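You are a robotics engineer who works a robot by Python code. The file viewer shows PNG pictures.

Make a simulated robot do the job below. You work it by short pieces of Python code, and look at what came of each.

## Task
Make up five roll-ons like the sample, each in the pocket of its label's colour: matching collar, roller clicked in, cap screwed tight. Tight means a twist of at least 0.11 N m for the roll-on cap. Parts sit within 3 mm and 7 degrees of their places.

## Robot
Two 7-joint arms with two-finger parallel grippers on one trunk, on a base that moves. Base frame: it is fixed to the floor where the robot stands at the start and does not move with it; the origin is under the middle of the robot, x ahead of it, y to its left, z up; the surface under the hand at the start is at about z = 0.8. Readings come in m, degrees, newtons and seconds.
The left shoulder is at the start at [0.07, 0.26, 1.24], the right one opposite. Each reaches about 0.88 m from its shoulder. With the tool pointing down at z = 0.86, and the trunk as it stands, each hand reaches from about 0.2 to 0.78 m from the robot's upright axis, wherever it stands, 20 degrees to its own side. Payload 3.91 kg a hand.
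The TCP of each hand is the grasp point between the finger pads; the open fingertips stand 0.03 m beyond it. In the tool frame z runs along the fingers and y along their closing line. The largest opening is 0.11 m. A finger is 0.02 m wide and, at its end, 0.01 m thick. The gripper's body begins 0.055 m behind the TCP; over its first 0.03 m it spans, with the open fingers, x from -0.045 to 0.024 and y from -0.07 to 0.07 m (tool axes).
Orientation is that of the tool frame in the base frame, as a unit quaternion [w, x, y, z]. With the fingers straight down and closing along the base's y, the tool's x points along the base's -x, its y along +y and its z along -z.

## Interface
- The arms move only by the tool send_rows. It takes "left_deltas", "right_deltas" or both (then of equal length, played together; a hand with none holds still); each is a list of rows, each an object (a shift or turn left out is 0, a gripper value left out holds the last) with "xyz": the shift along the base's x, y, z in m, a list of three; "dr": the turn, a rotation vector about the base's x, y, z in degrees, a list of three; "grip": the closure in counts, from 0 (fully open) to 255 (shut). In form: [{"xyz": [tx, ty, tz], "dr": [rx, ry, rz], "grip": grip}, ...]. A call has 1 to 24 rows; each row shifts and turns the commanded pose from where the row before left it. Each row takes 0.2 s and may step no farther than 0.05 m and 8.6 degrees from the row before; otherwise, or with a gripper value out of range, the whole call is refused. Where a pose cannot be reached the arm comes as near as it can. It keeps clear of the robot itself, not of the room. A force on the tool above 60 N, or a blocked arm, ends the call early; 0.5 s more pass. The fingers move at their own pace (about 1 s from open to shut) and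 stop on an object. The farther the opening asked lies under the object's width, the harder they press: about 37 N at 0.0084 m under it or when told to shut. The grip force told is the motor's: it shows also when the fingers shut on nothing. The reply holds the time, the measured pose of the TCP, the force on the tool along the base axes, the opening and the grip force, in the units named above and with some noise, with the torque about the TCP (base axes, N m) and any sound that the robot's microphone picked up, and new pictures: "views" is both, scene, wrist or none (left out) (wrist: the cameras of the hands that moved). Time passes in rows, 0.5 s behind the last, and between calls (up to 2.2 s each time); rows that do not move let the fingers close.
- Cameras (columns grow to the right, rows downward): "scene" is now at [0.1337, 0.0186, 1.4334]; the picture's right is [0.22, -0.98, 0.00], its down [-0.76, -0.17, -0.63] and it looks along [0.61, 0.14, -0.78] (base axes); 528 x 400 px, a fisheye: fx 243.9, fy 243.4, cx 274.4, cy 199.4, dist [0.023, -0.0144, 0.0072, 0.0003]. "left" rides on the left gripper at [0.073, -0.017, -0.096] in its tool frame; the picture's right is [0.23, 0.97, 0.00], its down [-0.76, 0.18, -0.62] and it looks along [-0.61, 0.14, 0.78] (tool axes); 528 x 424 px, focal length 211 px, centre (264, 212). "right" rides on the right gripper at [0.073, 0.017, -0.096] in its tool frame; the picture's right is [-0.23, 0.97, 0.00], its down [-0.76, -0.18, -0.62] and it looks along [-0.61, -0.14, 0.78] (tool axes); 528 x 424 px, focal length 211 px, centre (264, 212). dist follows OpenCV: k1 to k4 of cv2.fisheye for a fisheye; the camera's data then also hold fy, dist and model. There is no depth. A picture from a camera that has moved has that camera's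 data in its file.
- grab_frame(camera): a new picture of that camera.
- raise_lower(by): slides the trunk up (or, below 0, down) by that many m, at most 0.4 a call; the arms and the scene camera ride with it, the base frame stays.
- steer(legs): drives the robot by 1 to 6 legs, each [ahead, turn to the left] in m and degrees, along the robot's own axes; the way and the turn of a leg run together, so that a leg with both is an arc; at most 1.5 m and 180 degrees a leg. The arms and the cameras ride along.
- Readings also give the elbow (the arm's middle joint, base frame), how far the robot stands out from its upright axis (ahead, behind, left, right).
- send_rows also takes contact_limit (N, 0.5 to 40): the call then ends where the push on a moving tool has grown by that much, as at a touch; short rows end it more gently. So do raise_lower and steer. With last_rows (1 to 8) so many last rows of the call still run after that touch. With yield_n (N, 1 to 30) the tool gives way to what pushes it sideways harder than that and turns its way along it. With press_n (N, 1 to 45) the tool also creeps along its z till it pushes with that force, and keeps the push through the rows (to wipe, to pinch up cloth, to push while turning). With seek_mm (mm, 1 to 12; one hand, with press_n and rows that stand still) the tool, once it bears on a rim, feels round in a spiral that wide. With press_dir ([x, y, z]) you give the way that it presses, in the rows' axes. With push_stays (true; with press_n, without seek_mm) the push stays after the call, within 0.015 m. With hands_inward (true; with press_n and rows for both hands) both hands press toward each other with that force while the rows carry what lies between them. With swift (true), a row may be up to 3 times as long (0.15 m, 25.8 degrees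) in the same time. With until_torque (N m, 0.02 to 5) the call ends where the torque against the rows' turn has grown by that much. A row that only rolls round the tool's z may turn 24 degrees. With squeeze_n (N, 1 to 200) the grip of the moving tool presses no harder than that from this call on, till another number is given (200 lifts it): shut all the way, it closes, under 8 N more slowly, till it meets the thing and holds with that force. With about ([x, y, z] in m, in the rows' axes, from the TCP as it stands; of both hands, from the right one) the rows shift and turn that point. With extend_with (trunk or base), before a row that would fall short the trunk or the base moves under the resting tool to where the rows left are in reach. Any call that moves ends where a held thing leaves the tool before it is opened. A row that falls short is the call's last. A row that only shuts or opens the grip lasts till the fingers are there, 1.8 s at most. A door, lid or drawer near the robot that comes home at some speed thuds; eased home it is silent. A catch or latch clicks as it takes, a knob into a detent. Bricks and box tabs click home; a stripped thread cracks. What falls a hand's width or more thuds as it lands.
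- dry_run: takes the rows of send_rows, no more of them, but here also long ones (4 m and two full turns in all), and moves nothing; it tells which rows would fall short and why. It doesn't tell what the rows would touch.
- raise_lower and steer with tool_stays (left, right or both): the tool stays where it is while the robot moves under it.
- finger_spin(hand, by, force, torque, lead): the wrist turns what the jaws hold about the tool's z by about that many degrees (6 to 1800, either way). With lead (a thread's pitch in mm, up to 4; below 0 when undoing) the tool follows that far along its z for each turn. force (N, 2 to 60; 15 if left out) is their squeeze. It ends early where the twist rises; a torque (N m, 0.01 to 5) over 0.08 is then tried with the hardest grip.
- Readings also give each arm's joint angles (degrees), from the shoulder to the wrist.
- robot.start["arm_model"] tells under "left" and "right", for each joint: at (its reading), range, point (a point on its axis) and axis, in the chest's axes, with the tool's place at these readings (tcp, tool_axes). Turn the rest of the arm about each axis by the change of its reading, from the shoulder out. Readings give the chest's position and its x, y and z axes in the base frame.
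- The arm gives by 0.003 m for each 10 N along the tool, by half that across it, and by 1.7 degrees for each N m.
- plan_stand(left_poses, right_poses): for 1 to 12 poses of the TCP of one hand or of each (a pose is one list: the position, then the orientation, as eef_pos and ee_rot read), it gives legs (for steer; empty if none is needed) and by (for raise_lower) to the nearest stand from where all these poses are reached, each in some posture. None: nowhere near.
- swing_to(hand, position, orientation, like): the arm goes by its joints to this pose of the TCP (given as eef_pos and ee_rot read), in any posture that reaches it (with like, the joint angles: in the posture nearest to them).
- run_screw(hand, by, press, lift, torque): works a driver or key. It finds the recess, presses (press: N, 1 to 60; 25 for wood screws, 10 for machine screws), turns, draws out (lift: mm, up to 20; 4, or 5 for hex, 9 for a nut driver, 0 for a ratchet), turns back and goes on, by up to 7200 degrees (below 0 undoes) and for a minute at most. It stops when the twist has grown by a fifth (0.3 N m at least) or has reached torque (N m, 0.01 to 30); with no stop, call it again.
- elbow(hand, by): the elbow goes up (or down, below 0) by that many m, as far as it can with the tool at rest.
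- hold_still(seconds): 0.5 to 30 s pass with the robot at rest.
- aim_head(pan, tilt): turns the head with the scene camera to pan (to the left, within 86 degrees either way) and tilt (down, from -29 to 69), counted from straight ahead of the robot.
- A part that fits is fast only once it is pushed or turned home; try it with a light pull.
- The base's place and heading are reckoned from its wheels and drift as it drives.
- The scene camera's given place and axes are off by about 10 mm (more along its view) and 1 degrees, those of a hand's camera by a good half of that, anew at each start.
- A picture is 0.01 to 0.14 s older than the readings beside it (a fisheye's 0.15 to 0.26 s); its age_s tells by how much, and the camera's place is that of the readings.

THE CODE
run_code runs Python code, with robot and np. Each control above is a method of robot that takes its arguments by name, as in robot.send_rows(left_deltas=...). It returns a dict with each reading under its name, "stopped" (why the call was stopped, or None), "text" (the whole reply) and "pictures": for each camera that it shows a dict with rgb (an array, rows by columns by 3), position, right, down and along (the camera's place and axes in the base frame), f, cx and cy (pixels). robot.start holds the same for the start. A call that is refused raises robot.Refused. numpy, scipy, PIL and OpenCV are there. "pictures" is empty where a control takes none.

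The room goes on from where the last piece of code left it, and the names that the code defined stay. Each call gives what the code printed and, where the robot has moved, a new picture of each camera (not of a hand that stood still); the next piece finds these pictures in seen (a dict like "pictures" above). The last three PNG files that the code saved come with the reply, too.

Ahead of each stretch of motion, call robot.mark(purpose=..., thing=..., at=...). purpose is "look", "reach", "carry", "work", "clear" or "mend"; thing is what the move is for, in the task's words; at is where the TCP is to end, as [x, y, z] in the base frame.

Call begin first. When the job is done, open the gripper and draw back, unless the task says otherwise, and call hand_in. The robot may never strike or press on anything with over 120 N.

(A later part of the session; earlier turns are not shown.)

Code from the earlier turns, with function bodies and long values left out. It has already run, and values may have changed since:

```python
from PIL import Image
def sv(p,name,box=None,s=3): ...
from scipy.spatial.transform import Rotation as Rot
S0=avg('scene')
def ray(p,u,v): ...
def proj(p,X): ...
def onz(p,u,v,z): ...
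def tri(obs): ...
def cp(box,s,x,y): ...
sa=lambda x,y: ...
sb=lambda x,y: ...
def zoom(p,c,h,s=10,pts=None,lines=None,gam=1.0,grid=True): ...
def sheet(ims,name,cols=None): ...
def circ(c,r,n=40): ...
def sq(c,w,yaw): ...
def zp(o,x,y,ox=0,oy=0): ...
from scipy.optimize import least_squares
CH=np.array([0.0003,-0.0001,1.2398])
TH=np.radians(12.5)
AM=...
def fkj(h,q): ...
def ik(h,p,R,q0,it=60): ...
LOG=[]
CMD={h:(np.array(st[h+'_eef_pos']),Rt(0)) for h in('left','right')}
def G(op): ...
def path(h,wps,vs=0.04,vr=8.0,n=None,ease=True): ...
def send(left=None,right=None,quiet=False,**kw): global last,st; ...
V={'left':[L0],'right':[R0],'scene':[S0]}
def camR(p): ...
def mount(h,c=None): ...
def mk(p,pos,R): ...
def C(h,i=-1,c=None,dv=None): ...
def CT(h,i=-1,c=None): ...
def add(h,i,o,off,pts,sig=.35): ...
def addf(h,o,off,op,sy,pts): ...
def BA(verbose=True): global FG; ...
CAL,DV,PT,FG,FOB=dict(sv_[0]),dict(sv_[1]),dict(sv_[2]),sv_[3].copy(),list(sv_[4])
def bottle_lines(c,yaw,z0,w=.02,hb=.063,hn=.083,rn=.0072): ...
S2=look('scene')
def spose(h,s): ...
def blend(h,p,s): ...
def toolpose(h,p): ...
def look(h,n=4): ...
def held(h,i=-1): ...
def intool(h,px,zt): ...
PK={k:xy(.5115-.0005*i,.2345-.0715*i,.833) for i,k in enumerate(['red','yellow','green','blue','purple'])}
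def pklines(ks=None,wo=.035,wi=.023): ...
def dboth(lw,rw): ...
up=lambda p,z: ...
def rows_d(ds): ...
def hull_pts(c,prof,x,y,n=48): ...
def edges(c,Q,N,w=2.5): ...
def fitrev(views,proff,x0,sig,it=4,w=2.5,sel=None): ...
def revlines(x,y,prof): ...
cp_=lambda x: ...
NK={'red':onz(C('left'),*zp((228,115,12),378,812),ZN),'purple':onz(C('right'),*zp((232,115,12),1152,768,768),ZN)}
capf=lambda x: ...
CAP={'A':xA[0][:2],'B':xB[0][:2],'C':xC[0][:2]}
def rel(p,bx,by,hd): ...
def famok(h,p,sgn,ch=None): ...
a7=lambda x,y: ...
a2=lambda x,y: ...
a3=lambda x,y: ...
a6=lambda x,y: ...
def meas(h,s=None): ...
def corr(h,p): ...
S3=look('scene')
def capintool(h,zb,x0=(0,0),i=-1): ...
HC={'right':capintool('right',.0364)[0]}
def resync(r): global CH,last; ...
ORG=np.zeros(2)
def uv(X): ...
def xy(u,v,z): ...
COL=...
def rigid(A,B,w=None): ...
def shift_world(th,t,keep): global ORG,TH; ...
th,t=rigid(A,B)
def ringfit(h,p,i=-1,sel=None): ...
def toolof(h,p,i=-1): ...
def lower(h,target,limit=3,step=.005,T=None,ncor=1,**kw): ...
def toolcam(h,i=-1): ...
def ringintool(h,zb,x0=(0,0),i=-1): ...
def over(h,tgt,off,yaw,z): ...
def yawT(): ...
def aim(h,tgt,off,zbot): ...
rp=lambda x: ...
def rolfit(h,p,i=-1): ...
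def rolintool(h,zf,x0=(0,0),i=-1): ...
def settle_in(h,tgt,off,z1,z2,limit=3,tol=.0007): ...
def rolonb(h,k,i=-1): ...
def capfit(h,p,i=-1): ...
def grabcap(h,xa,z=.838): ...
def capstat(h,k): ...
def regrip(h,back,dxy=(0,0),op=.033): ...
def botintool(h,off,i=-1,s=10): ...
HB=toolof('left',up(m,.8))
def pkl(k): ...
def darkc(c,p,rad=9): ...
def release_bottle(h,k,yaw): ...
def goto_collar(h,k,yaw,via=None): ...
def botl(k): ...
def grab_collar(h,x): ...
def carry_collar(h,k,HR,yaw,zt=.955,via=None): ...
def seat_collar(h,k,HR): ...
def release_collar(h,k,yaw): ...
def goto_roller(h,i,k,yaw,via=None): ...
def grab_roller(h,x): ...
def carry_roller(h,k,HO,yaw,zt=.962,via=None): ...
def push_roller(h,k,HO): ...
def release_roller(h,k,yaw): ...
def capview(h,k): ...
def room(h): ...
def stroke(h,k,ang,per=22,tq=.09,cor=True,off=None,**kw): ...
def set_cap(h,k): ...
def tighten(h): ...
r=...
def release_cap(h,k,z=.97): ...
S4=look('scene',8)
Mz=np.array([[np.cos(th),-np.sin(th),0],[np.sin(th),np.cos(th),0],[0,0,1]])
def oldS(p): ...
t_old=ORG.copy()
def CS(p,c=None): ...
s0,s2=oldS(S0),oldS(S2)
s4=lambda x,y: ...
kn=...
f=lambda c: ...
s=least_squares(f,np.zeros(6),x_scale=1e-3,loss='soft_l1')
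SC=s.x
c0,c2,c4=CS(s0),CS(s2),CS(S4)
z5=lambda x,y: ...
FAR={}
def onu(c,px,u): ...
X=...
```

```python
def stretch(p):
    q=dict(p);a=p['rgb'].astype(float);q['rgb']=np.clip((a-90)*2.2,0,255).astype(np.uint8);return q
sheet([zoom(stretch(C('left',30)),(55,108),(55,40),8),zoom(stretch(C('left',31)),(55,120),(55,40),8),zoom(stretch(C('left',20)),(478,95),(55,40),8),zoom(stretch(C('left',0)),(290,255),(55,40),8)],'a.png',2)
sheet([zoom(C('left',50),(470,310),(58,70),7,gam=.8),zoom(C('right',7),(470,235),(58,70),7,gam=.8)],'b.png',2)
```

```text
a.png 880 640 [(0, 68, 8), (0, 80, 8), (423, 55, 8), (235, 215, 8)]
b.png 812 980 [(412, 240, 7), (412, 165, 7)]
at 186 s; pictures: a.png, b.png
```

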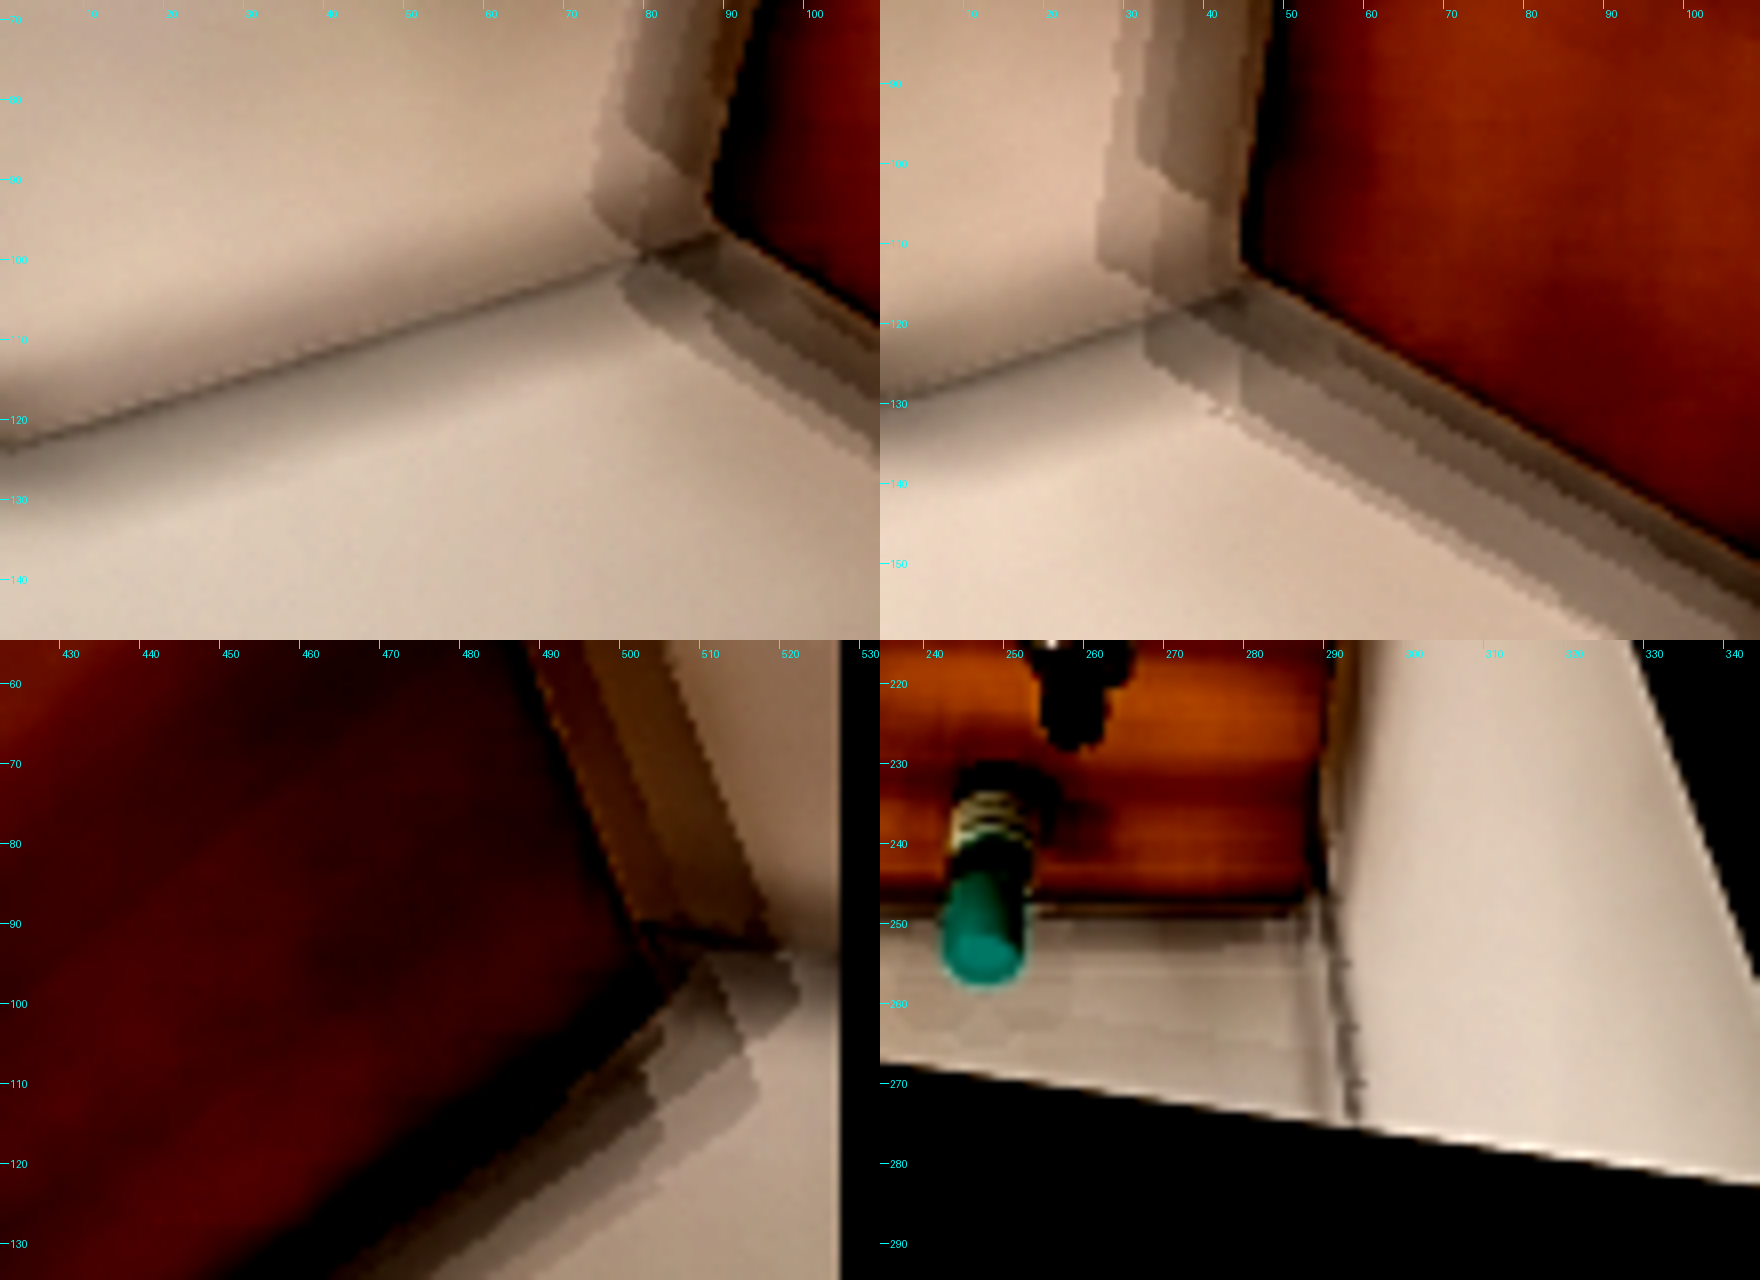

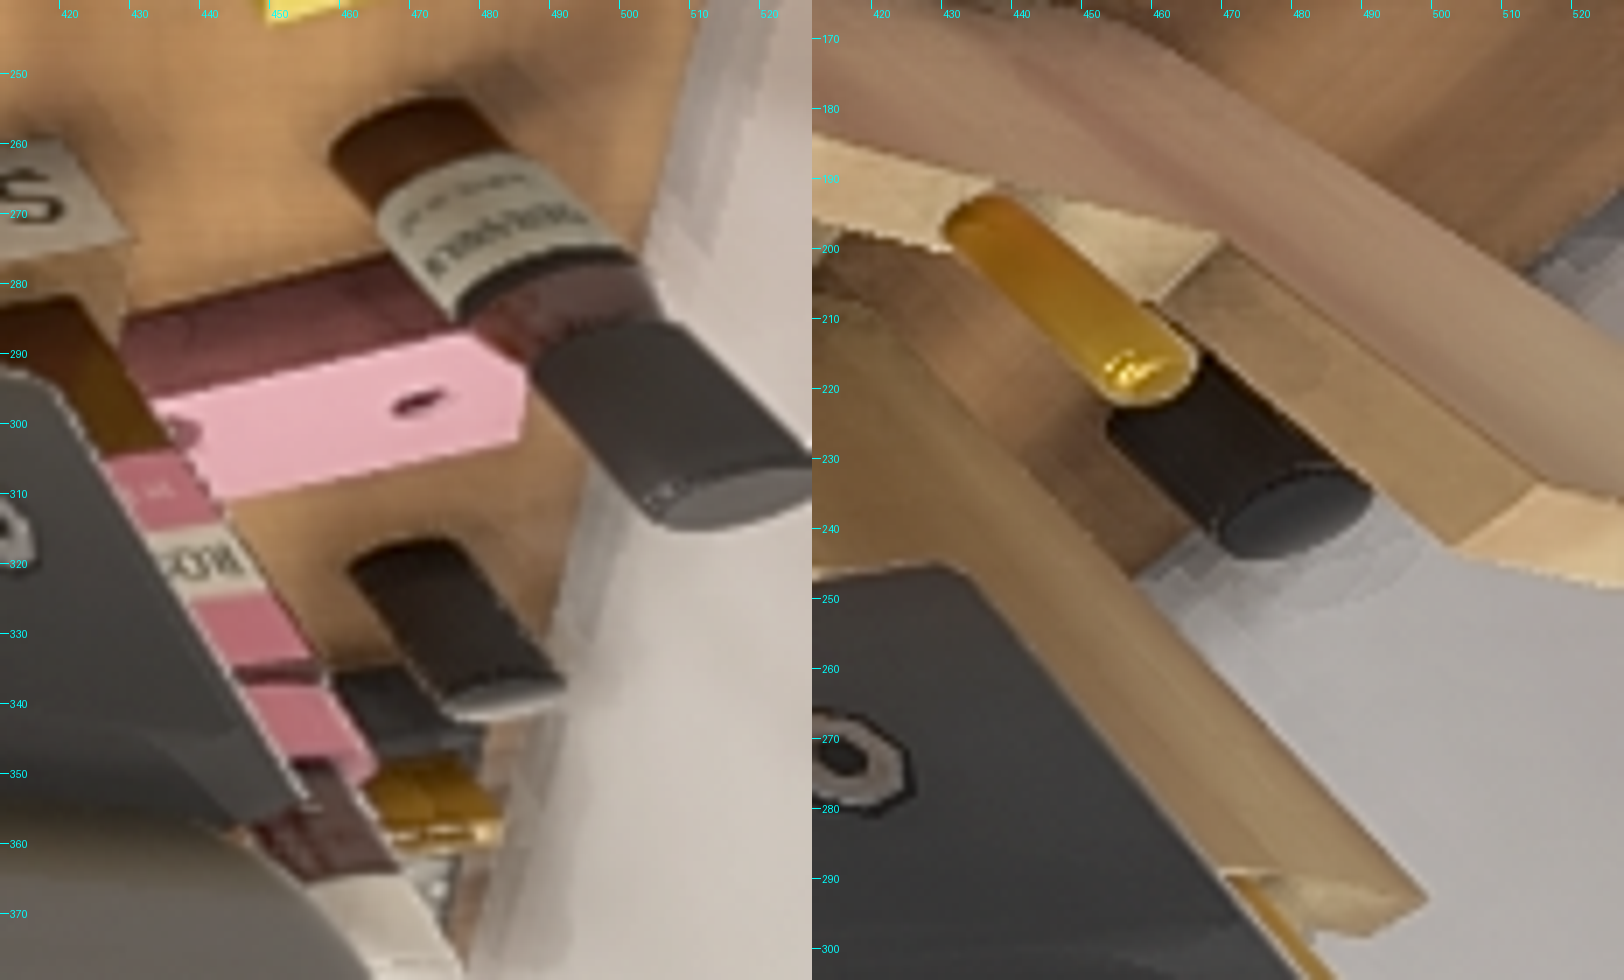

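```python
ob=[(C('left',30),zp((0,68,8),10,449)),(C('left',30),zp((0,68,8),640,260)),(C('left',31),zp((0,80,8),890,403,880)),(C('left',31),zp((0,80,8),1235,295,880)),(C('left',20),zp((423,55,8),775,946,0,640)),(C('left',0),zp((235,215,8),1355,1110,880,640)),(C('left',0),zp((235,215,8),1338,960,880,640)),(c0,cp((100,60),6,300,70)),(c0,cp((100,60),6,425,480))]
A=[];b=[]
for c,px in ob:
    d=ray(c,*px)[:2];d/=np.linalg.norm(d);n=np.array([-d[1],d[0]]);w=1/np.linalg.norm(np.array([.76,.59])-c['position'][:2]);A.append(n*w);b.append(n@c['position'][:2]*w)
X=np.linalg.lstsq(np.array(A),np.array(b),rcond=None)[0];print('corner',uv(X),(np.array(A)@X-b)*1e3)
print('table corner',uv(onz(C('left',30),*zp((0,68,8),708,215),.8)),'back edge',uv(onz(C('left',50),*zp((412,240,7),585,480),.8)),uv(onz(C('right',7),*zp((412,165,7),1140,575,812),.8)))
UW=uv(X)[0]
for c,bk,fr,frb in[(c2,cp((340,50),9,160,243),cp((340,50),9,333,540),cp((340,50),9,325,570)),(c4,s4(140,322),s4(287,452),s4(298,480))]:
    X=onu(c,bk,UW);F=onz(c,*fr,X[2]);print('shelf back',uv(X),X[2],'front',uv(F),'under z',onu(c,frb,uv(F)[0])[2])
print('front-right',uv(onz(c4,*s4(1160,190),X[2])))
print('bracket',[(uv(q),q[2]) for q in(onu(c2,cp((340,50),9,180,503),UW-.005),onu(c2,cp((340,50),9,228,503),UW-.005),onu(c4,s4(238,492),UW-.005))])
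print('capE',uv(CAP['E']),'plate corners',[uv(onz(c4,*s4(*q),.812)) for q in[(675,930),(1062,737),(490,750)]])
print('leg foot',uv(onz(c4,*cp((90,170),5,1168,365),0)),'low shelf front',uv(onz(c4,*cp((90,170),5,800,610),.12)))
print('base front',[uv(onz(c4,*cp((90,170),5,*q),.25))-uv(CH) for q in[(900,826),(680,925),(1190,1030)]],uv(CH))
```

```text
corner [0.8759 0.3964] [ 0.6829 -0.7594  0.7883 -1.2037  0.9467  0.2186 -1.2544  1.3453 -1.5358]
table corner [0.87   0.3855] back edge [ 0.8617 -0.3139] [ 0.862  -0.3863]
shelf back [ 0.8759 -0.2776] 1.13013456247121 front [ 0.6665 -0.2727] under z 1.1198815991584614
shelf back [ 0.8759 -0.2799] 1.129623275973697 front [ 0.6723 -0.2735] under z 1.1160036535397473
front-right [ 0.6689 -0.7539]
bracket [(array([ 0.8709, -0.3057]), np.float64(1.0243729408038238)), (array([ 0.8709, -0.3252]), np.float64(1.0263620227877315)), (array([ 0.8709, -0.3067]), np.float64(1.0221410715868307))]
capE [ 0.8299 -0.3428] plate corners [array([ 0.6396, -0.4064]), array([ 0.6366, -0.681 ]), array([ 0.8439, -0.4097])]
leg foot [ 0.4481 -0.8034] low shelf front [ 0.4491 -0.215 ]
base front [array([ 0.216 , -0.1669]), array([0.2598, 0.052 ]), array([-0.1051, -0.2393])] [-0.0337  0.0216]
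at 186 s; pictures: none, as the robot has not moved
```

```python
ct=CT('left')
def onx(c,px,x): d=ray(c,*px);return c['position']+d*(x-c['position'][0])/d[0]
for px in[(87,248),(418,294),(34,311),(455,354),(45,322),(445,360)]: print(px,onx(ct,px,.024),intool('left',px,-.055))
def box(x0,x1,y0,y1,z0,z1):
    P_=np.array([[x,y,z] for x in(x0,x1) for y in(y0,y1) for z in(z0,z1)]);return [P_[[a,b]] for a in range(8) for b in range(a) if bin(a^b).count('1')==1]
def handlines(T,R):
    L=box(-.045,.024,-.07,.07,-.085,-.055)+[circ([0,0,z],.045) for z in(-.135,)]+[np.array([[0,0,.03],[0,0,-.19]])]
    return [np.array(l)@R.T+T for l in L]
ims=[]
for c,s_,h,old in[(c2,LOG[1],'right',1),(c4,last,'right',0),(c4,last,'left',0),(c0,robot.start,'right',1),(c0,robot.start,'left',1),(CS(oldS(S3)),V['right'][8]['st'],'right',1)]:
    T,R=spose(h,s_)
    if old: T=Mz@T+[*t_old,0];R=Mz@R
    ims.append(zoom(c,T-R[:,2]*.1,(52,62),6,gam=.55,lines=handlines(T,R)))
sheet(ims,'a.png',3)
```

```text
(87, 248) [ 0.024  -0.0539 -0.0564] [ 0.022  -0.0553 -0.055 ]
(418, 294) [ 0.024   0.0538 -0.056 ] [ 0.0226  0.0556 -0.055 ]
(34, 311) [ 0.024  -0.0536 -0.0745] [-0.0245 -0.0873 -0.055 ]
(455, 354) [ 0.024   0.0539 -0.0746] [-0.0251  0.1149 -0.055 ]
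(45, 322) [ 0.024  -0.05   -0.0764] [-0.0345 -0.0869 -0.055 ]
(445, 360) [ 0.024   0.0492 -0.0764] [-0.0343  0.1167 -0.055 ]
a.png 624 744 [(359, 120, 6), (334, 118, 6), (34, 151, 6), (292, 63, 6), (70, 66, 6), (326, 139, 6)]
at 186 s; pictures: a.png
```

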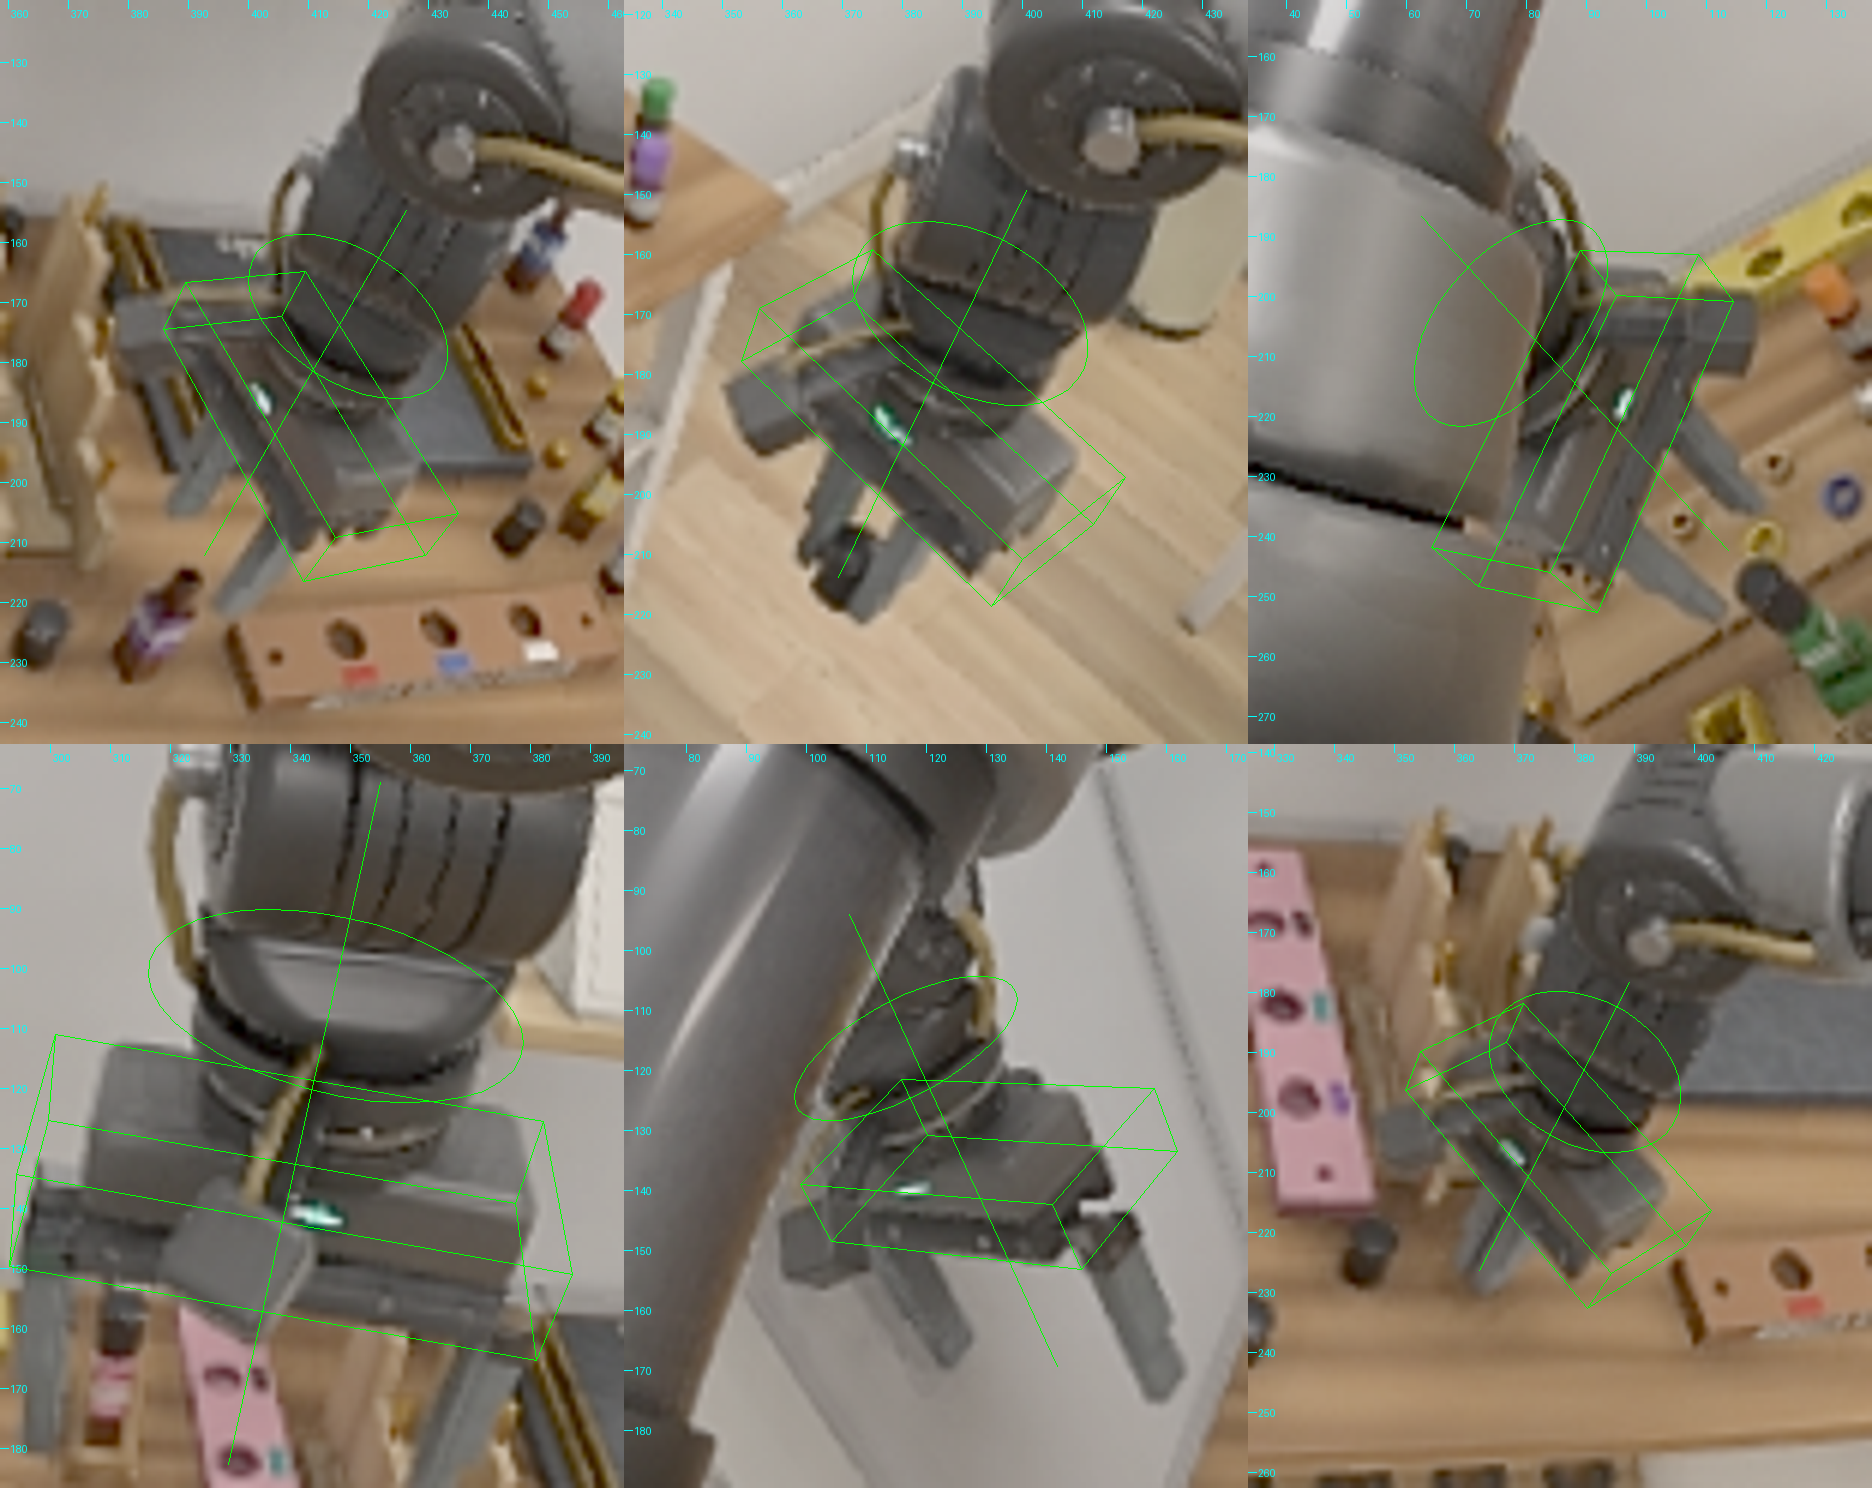

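```python
import types
names=[k for k,v in globals().items() if isinstance(v,types.FunctionType)]
print('FAR',{k:(np.round(v,4),np.round(uv(v),4)) for k,v in FAR.items()})
print('CAP',{k:(np.round(v,4),np.round(uv(v),4)) for k,v in CAP.items()})
print('PK',{k:(np.round(v,4),np.round(uv(v),4)) for k,v in PK.items()})
print('NK',{k:(np.round(v,4),np.round(uv(v),4)) for k,v in NK.items()})
print('PT',{k:(np.round(v,4),np.round(uv(v),4)) for k,v in PT.items()})
print('ORG',ORG,np.degrees(TH), 'HB' in globals() and HB)
for h in AM: print(h,AM[h]['rg'].tolist())
p=look('scene');sv(p,'a.png',s=3)
print(len(V['scene']),len(V['left']),len(V['right']))
```

```text
FAR {'blue': (array([ 0.9665, -0.5751,  0.881 ]), array([ 0.8162, -0.7709])), 'yellow': (array([ 0.7398, -0.5585,  0.881 ]), array([ 0.5987, -0.7049])), 'capD': (array([ 0.7142, -0.4988,  0.83  ]), array([ 0.5867, -0.641 ])), 'redtop': (array([ 0.881 , -0.5709,  0.88  ]), array([ 0.7337, -0.748 ])), 'yeltop': (array([ 0.8042, -0.5876,  0.88  ]), array([ 0.6551, -0.7474])), 'whitetop': (array([ 0.7304, -0.6045,  0.88  ]), array([ 0.5794, -0.7477])), 'bluetop': (array([ 0.6824, -0.5631,  0.88  ]), array([ 0.5416, -0.6968]))}
CAP {'A': (array([0.698 , 0.3948]), array([0.7669, 0.2343])), 'B': (array([ 0.5126, -0.0532]), array([ 0.4878, -0.1621])), 'C': (array([ 0.5704, -0.1127]), array([ 0.5312, -0.2328])), 'E': (array([ 0.8861, -0.1545]), array([ 0.8299, -0.3428])), 'D': (array([ 0.7226, -0.5109]), array([ 0.5923, -0.6547]))}
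PK {'red': (array([0.4495, 0.3391, 0.833 ]), array([0.5122, 0.2345])), 'yellow': (array([0.464 , 0.2691, 0.833 ]), array([0.511, 0.163])), 'green': (array([0.4796, 0.1985, 0.833 ]), array([0.5108, 0.0907])), 'blue': (array([0.4948, 0.1286, 0.833 ]), array([0.5103, 0.0192])), 'purple': (array([0.5101, 0.0586, 0.833 ]), array([ 0.5098, -0.0525]))}
NK {'red': (array([0.4498, 0.3389, 0.8933]), array([0.5125, 0.2343])), 'purple': (array([0.5105, 0.0575, 0.8933]), array([ 0.51  , -0.0537])), 'green': (array([0.4807, 0.1987, 0.8933]), array([0.5119, 0.0907]))}
PT {'bdBR': (array([0.5424, 0.0233, 0.8086]), array([ 0.5337, -0.094 ])), 'brk': (array([ 0.5317, -0.0017,  0.8005]), array([ 0.5177, -0.1161])), 'cblue': (array([0.591 , 0.1926, 0.8124]), array([0.6181, 0.0605])), 'cgreen': (array([0.5686, 0.291 , 0.8124]), array([0.6179, 0.1614])), 'cpurple': (array([0.5493, 0.3403, 0.8123]), array([0.6099, 0.2138])), 'cyellow': (array([0.5794, 0.2435, 0.8128]), array([0.618 , 0.1127])), 'kBR': (array([ 0.8655, -0.0552,  0.8198]), array([ 0.8317, -0.2414])), 'kFR': (array([ 0.6035, -0.1127,  0.8181]), array([ 0.5634, -0.2401])), 'kb1': (array([ 0.6601, -0.0682,  0.8193]), array([ 0.6284, -0.2091])), 'kb2': (array([ 0.7266, -0.0534,  0.8186]), array([ 0.6965, -0.2092])), 'kb3': (array([ 0.791 , -0.039 ,  0.8206]), array([ 0.7626, -0.2093])), 'kblk': (array([ 0.7998, -0.0614,  0.8178]), array([ 0.7662, -0.2331])), 'kh1': (array([ 0.6146, -0.0847,  0.8179]), array([ 0.5804, -0.2152])), 'kh2': (array([ 0.8412, -0.0342,  0.8208]), array([ 0.8125, -0.2156])), 'kpur': (array([ 0.6702, -0.0916,  0.8132]), array([ 0.6331, -0.2341])), 'kteal': (array([ 0.735 , -0.0761,  0.8163]), array([ 0.6997, -0.2332])), 'pbBR': (array([0.516 , 0.1156, 0.8335]), array([0.5281, 0.0018])), 'pbFR': (array([0.482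 , 0.1092, 0.834 ]), array([0.4936, 0.0031])), 'pgBR': (array([0.5005, 0.1855, 0.8333]), array([0.5283, 0.0734])), 'pgFR': (array([0.4669, 0.1785, 0.8335]), array([0.494, 0.074])), 'prBR': (array([0.4706, 0.3262, 0.8318]), array([0.53  , 0.2172])), 'prFR': (array([0.4361, 0.3185, 0.8318]), array([0.4946, 0.2174])), 'pyBR': (array([0.4855, 0.2557, 0.834 ]), array([0.5291, 0.1452])), 'pyFR': (array([0.4515, 0.2474, 0.8321]), array([0.4941, 0.1446])), 'trBL': (array([0.6153, 0.4012, 0.8079]), array([0.6876, 0.2588])), 'trBR': (array([0.6872, 0.0697, 0.8077]), array([ 0.6851, -0.0805])), 'trFL': (array([0.5184, 0.3802, 0.8063]), array([0.5885, 0.2595])), 'trFR': (array([0.591 , 0.0486, 0.8064]), array([ 0.5866, -0.08  ])), 'yBL': (array([0.7886, 0.3678, 0.8177]), array([0.8494, 0.1882])), 'yFL': (array([0.7398, 0.3574, 0.8167]), array([0.7994, 0.1887])), 'ygreen': (array([0.7951, 0.3003, 0.816 ]), array([0.8409, 0.1209])), 'yh': (array([0.7681, 0.3455, 0.8158]), array([0.8244, 0.1709])), 'mpur': (array([ 0.5768, -0.2302,  0.8829]), array([ 0.5116, -0.3489])), 'mred': (array([0.696 , 0.3053, 0.8822]), array([0.7453, 0.1475]))}
ORG [ 0.0012 -0.002 ] 12.666483453575 [0.0004 0.     0.07  ]
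left [[-66.0, 170.0], [-23.0, 147.0], [-147.0, 147.0], [2.0, 144.0], [-84.0, 84.0], [-115.0, 115.0], [-172.0, 172.0]]
right [[-66.0, 170.0], [-23.0, 147.0], [-147.0, 147.0], [2.0, 144.0], [-84.0, 84.0], [-115.0, 115.0], [-172.0, 172.0]]
6 64 13
at 186 s; pictures: a.png
```

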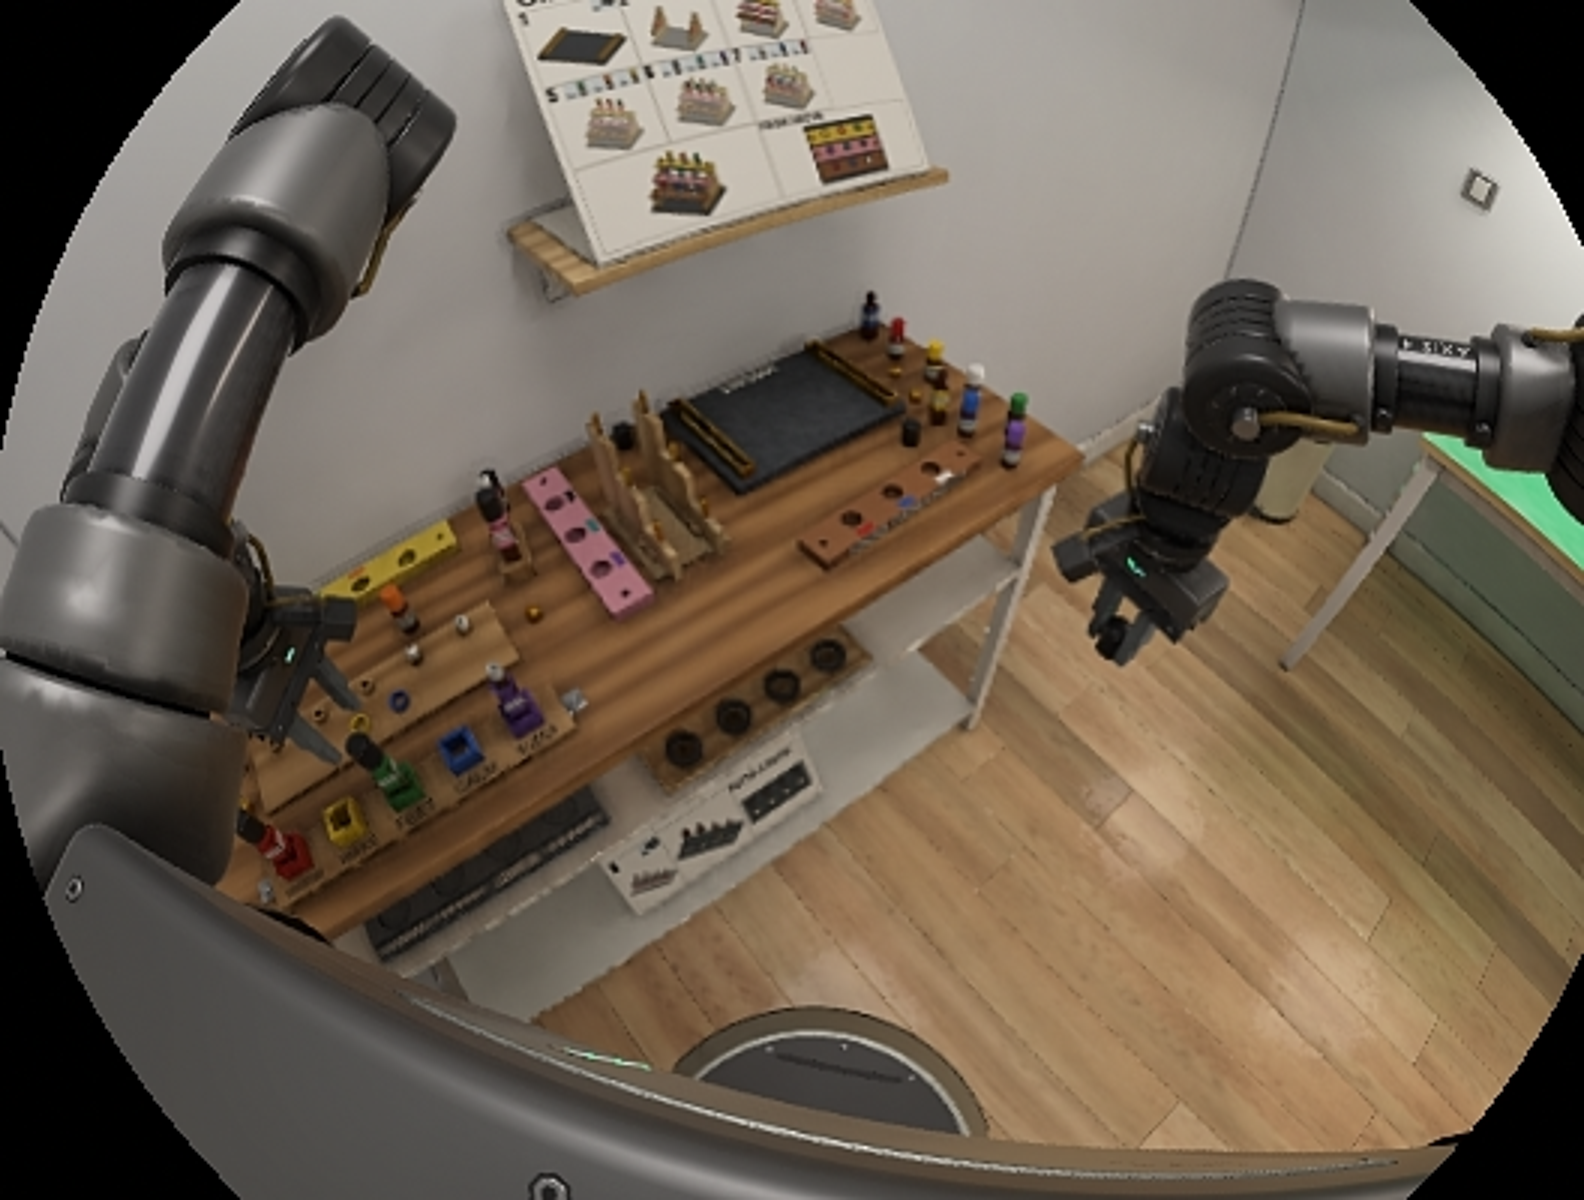

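```python
np.set_printoptions(precision=4,suppress=True,linewidth=170)
for h in ('right',):
    m=AM[h]
    for i in range(7): print(i+1,m['at'][i],m['pt'][i],m['ax'][i])
    print(m['tcp'],m['R'])
    p,R,pts,J=fkj(h,np.zeros(7));print(p,R,pts,J[3:].T,sep='\n')
for h in ('left','right'):
    p,R,pts,J=fkj(h,last[h+'_joint angles']);print(h,p,pts,sep='\n')
# overlay of joint points on the scene picture
c=CS(V['scene'][-1]);A=Rot.from_matrix(np.array(last['chest axes']).T).as_matrix();ch=np.array(last['chest position'])
L=[];P=[]
for h in('left','right'):
    p,R,pts,J=fkj(h,last[h+'_joint angles']);W=pts@A.T+ch;L.append(np.vstack([W[3:],A@p+ch]))
    for w,rr in((W[3],.065),(W[4],.055),(W[5],.045)):
        d=w-c['position'];d/=np.linalg.norm(d);e1=np.cross(d,[0,0,1]);e1/=np.linalg.norm(e1);e2=np.cross(d,e1);t=np.linspace(0,6.283,40)
        L.append(w+rr*(np.outer(np.cos(t),e1)+np.outer(np.sin(t),e2)))
zoom(c,(264,200),(264,200),3,lines=L,grid=False).save('a.png')
```

```text
1 117.62 [ 0.0698 -0.1879  0.0001] [ 0.     -1.     -0.0001]
2 4.01 [ 0.0698 -0.2603  0.0001] [ 0.4638  0.0001 -0.8859]
3 -97.32 [ 0.1701 -0.2682  0.0526] [ 0.8838 -0.0699  0.4627]
4 101.36 [ 0.4079 -0.2561  0.1726] [-0.4521  0.127   0.8829]
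5 -79.08 [ 0.4225 -0.0238  0.1467] [0.8902 0.1264 0.4377]
6 25.94 [ 0.4561 -0.019   0.077 ] [-0.1406  0.9901  0.0001]
7 -171.93 [ 0.4561 -0.019   0.022 ] [ 0.0002  0.0002 -1.    ]
[ 0.4562 -0.019  -0.113 ] [[-1.     -0.0002  0.0002]
 [-0.0002  1.      0.0002]
 [-0.0002  0.0002 -1.    ]]
[ 0.07   -0.2601 -0.8779]
[[-1.      0.      0.0004]
 [ 0.      1.      0.0002]
 [-0.0004  0.0002 -1.    ]]
[[ 0.0698 -0.1879  0.0001]
 [ 0.0698 -0.2603  0.0001]
 [ 0.0698 -0.2602 -0.1134]
 [ 0.1008 -0.2602 -0.3782]
 [ 0.0699 -0.2601 -0.6104]
 [ 0.0699 -0.2601 -0.6879]
 [ 0.0699 -0.2601 -0.7429]]
[[ 0.     -1.     -0.0001]
 [-1.      0.     -0.0002]
 [ 0.0002  0.0002 -1.    ]
 [-0.     -1.     -0.0003]
 [-1.     -0.     -0.0003]
 [-0.     -1.     -0.0003]
 [ 0.0004  0.0002 -1.    ]]
left
[ 0.2848  0.4684 -0.267 ]
[[ 0.0698  0.1877  0.0001]
 [ 0.0698  0.26    0.0001]
 [ 0.1749  0.2722  0.0413]
 [ 0.4214  0.3294  0.1253]
 [ 0.2856  0.4736  0.0005]
 [ 0.2833  0.4696 -0.077 ]
 [ 0.2837  0.4692 -0.132 ]]
right
[ 0.5285 -0.1493 -0.2777]
[[ 0.0698 -0.1879  0.0001]
 [ 0.0698 -0.2603  0.0001]
 [ 0.1748 -0.2938  0.0273]
 [ 0.4311 -0.3459  0.0788]
 [ 0.5135 -0.1462 -0.0115]
 [ 0.5272 -0.1486 -0.0877]
 [ 0.5276 -0.1488 -0.1427]]
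at 186 s; pictures: a.png
```

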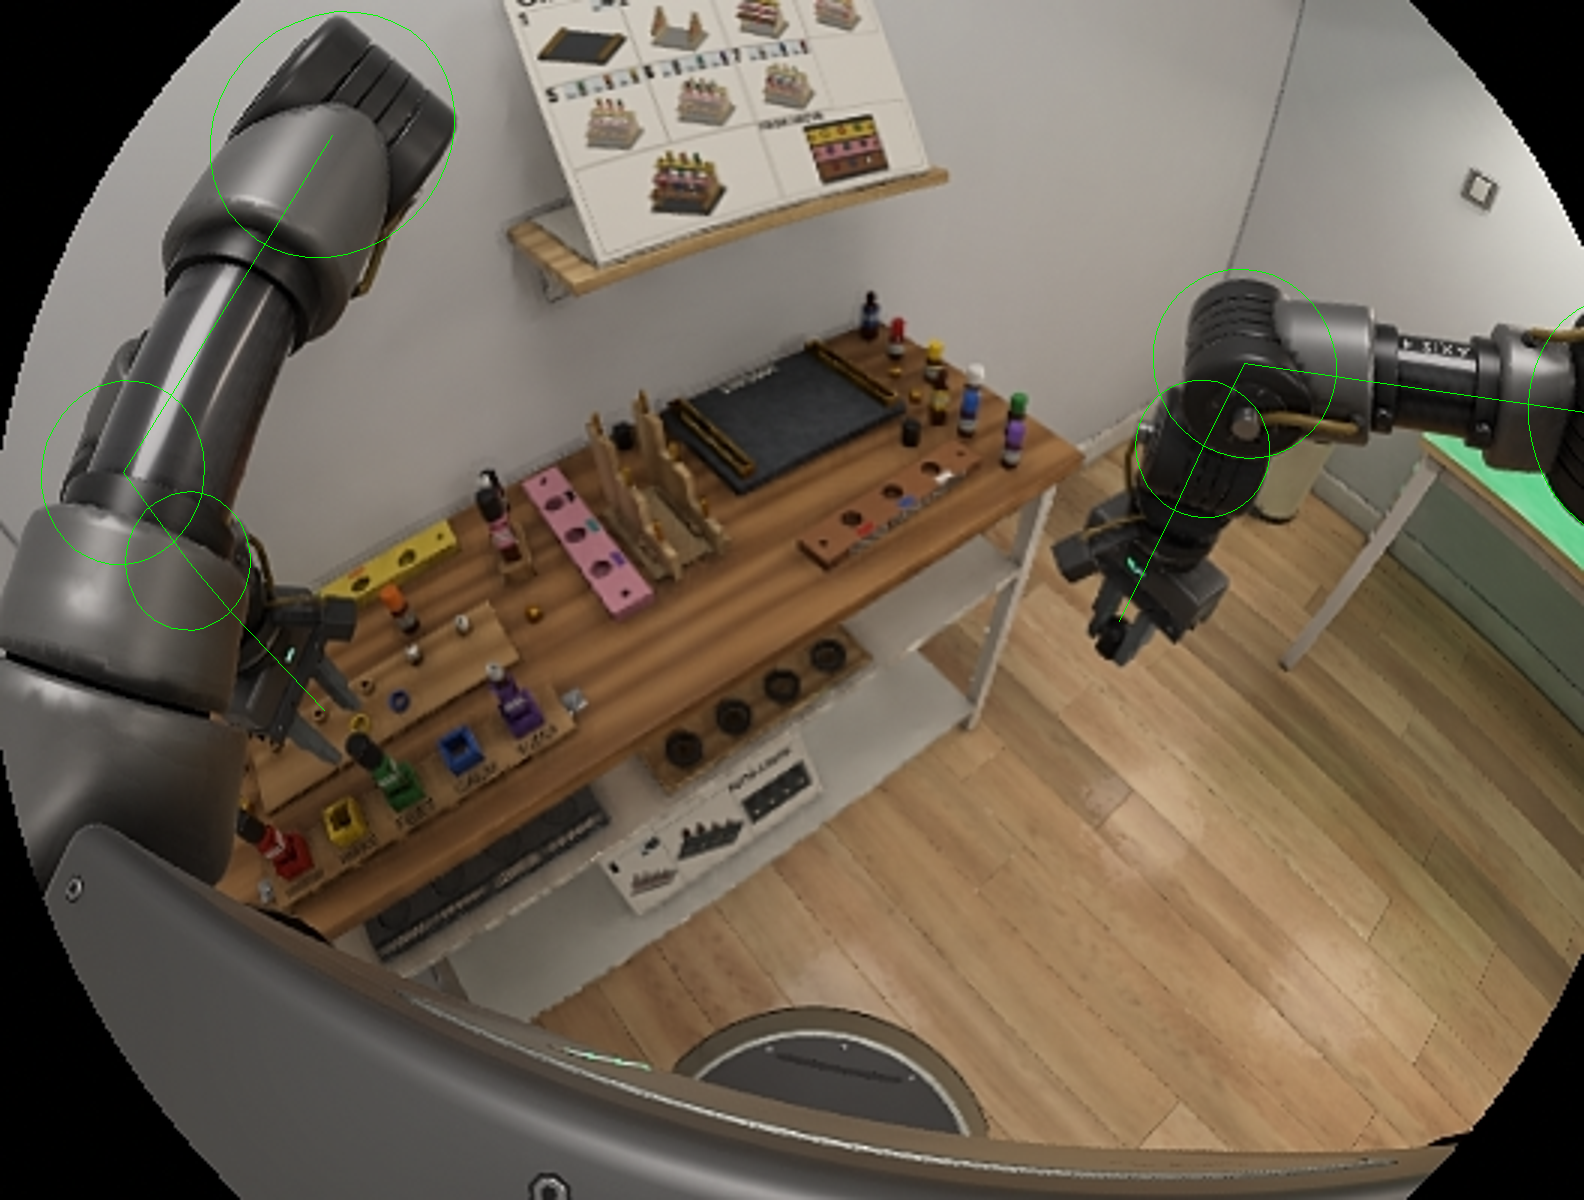

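```python
for h in('right','left'):
    prev=None;k=0
    for r in LOG:
        if h+'_joint angles' not in r: continue
        q=np.array(r[h+'_joint angles'])
        if prev is not None and np.abs(q-prev)[:6].max()>12:
            p0,R0,_,_=fkj(h,prev);p1,R1,_,_=fkj(h,q);R0=Rot.from_matrix(R0);R1=Rot.from_matrix(R1);qq=prev.copy()
            for a in np.linspace(0,1,12)[1:]:
                if qq is None: break
                qq,_=ik(h,p0+(p1-p0)*a,Rot.from_rotvec((R1*R0.inv()).as_rotvec()*a)*R0,qq)
            print(h,'from',prev.round(),'to',q.round(),'mine',None if qq is None else qq.round(),p1.round(3));k+=1
            if k>9:break
        prev=q
c=CS(V['scene'][-1])
def onv(c,x,y,v):
    d=ray(c,x,y);a=uv(c['position']);b=uv(c['position']+d);t=(v-a[1])/(b[1]-a[1]);X=c['position']+d*t;return np.r_[uv(X),X[2]]
for pt in((597,262),(931,170)):
    X=onz(c,pt[0]/3,pt[1]/3,1.135);print(uv(X))
v0=uv(onz(c,597/3,262/3,1.135))[1]
for pt in((550,130),(503,0)): print(onv(c,pt[0]/3,pt[1]/3,v0))
```

```text
right from [ 112.   14. -115.  100.  -67.   18. -150.] to [ 101.   24. -120.   88.  -64.   11. -139.] mine [ 101.   24. -121.   88.  -64.   11. -139.] [ 0.574 -0.232 -0.308]
right from [  94.   22. -122.   83.  -60.    8. -141.] to [  94.  -12. -112.   73.  -69.   11. -106.] mine [  94.  -12. -111.   72.  -70.   10. -107.] [ 0.509  0.06  -0.324]
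right from [  97.  -12. -111.   74.  -71.   12. -106.] to [ 100.   17. -121.   87.  -62.   11. -150.] mine [ 101.   17. -122.   87.  -61.   12. -150.] [ 0.572 -0.175 -0.314]
right from [  91.    6. -126.   76.  -55.    9. -166.] to [ 104.   17. -118.   99.  -65.    9. -145.] mine [ 104.   17. -118.   99.  -65.    9. -145.] [ 0.529 -0.149 -0.282]
left from [111. -24. 123.  95.  64.  17. 136.] to [ 95.  -2. 136.  37.  62.  38. 143.] mine [ 95.  -2. 136.  37.  62.  38. 143.] [ 0.695  0.306 -0.31 ]
left from [ 87.   1. 142.  29.  56.  42. 141.] to [100. -23. 120. 116.  62.  -3. 102.] mine [101. -23. 122. 116.  61.  -2. 102.] [ 0.448  0.341 -0.327]
left from [103. -24. 118. 118.  64.   1. 101.] to [111. -19. 131. 119.  51.   3.  99.] mine [105. -23. 121. 118.  62.   1. 101.] [ 0.448  0.343 -0.3  ]
left from [111. -19. 131. 119.  51.   3.  99.] to [ 98.   4. 128. 105.  51.  -1.  87.] mine [ 98.   4. 127. 105.  51.  -1.  87.] [ 0.421  0.492 -0.377]
left from [ 94.   3. 126. 102.  53.  -3.  90.] to [106.  31. 106. 134.  63.  -7.  31.] mine [104.  31. 106. 134.  65.  -7.  31.] [ 0.176  0.559 -0.301]
left from [107.  32. 105. 135.  62.  -6.  30.] to [ 98.  33. 118.  97.  57.   3.  63.] mine [ 98.  33. 118.  97.  57.   3.  63.] [ 0.28   0.668 -0.363]
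left from [ 95.  34. 121.  94.  56.   1.  65.] to [107.  31. 104. 134.  63.  -5.  31.] mine [107.  31. 104. 134.  63.  -5.  31.] [ 0.177  0.561 -0.29 ]
left from [109.  30. 102. 135.  64.  -3.  30.] to [101.  46. 129.  67.  48.  24. 139.] mine [101.  46. 129.  67.  48.  24. 139.] [ 0.334  0.759 -0.364]
left from [ 95.  47. 134.  64.  46.  23. 140.] to [122.  34. 109. 135.  46.  -4. 157.] mine [123.  34. 109. 135.  44.  -4. 157.] [ 0.174  0.558 -0.284]
left from [ 112.   30.  102.  135.   60.   -2. -131.] to [111.  49. 113.  79.  53.  20. -55.] mine [112.  49. 113.  80.  52.  21. -56.] [ 0.236  0.772 -0.311]
[ 0.6829 -0.3054]
[ 0.6672 -0.7256]
[ 0.7439 -0.3054  1.2575]
[ 0.8181 -0.3054  1.3862]
at 186 s; pictures: none, as the robot has not moved
```

```python
sheet([Image.fromarray(p['rgb']).resize((792,600),Image.BICUBIC) for p in V['scene'][:4]],'a.png',cols=2)
for p in V['scene']: print(p['position'],p['along'],p['st'].get('robot x, y, heading') if 'st' in p else None)
```

```text
a.png 792 600 [None, None, None, None]
[0.1337 0.0186 1.4334] [ 0.6134  0.1357 -0.778 ] None
[0.1335 0.0186 1.4333] [ 0.6135  0.1358 -0.7779] None
[0.1339 0.0186 1.4333] [ 0.6133  0.1357 -0.7781] None
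[0.1337 0.0185 1.4345] [ 0.6134  0.1358 -0.778 ] [0.0006, 0.0032, 0.4]
[ 0.0788 -0.0563  1.4299] [ 0.5625 -0.2792 -0.7782] [-0.0344, 0.0155, -39.0]
[ 0.0788 -0.0563  1.4299] [ 0.5625 -0.2792 -0.7782] [-0.0344, 0.0155, -39.0]
at 186 s; pictures: a.png
```

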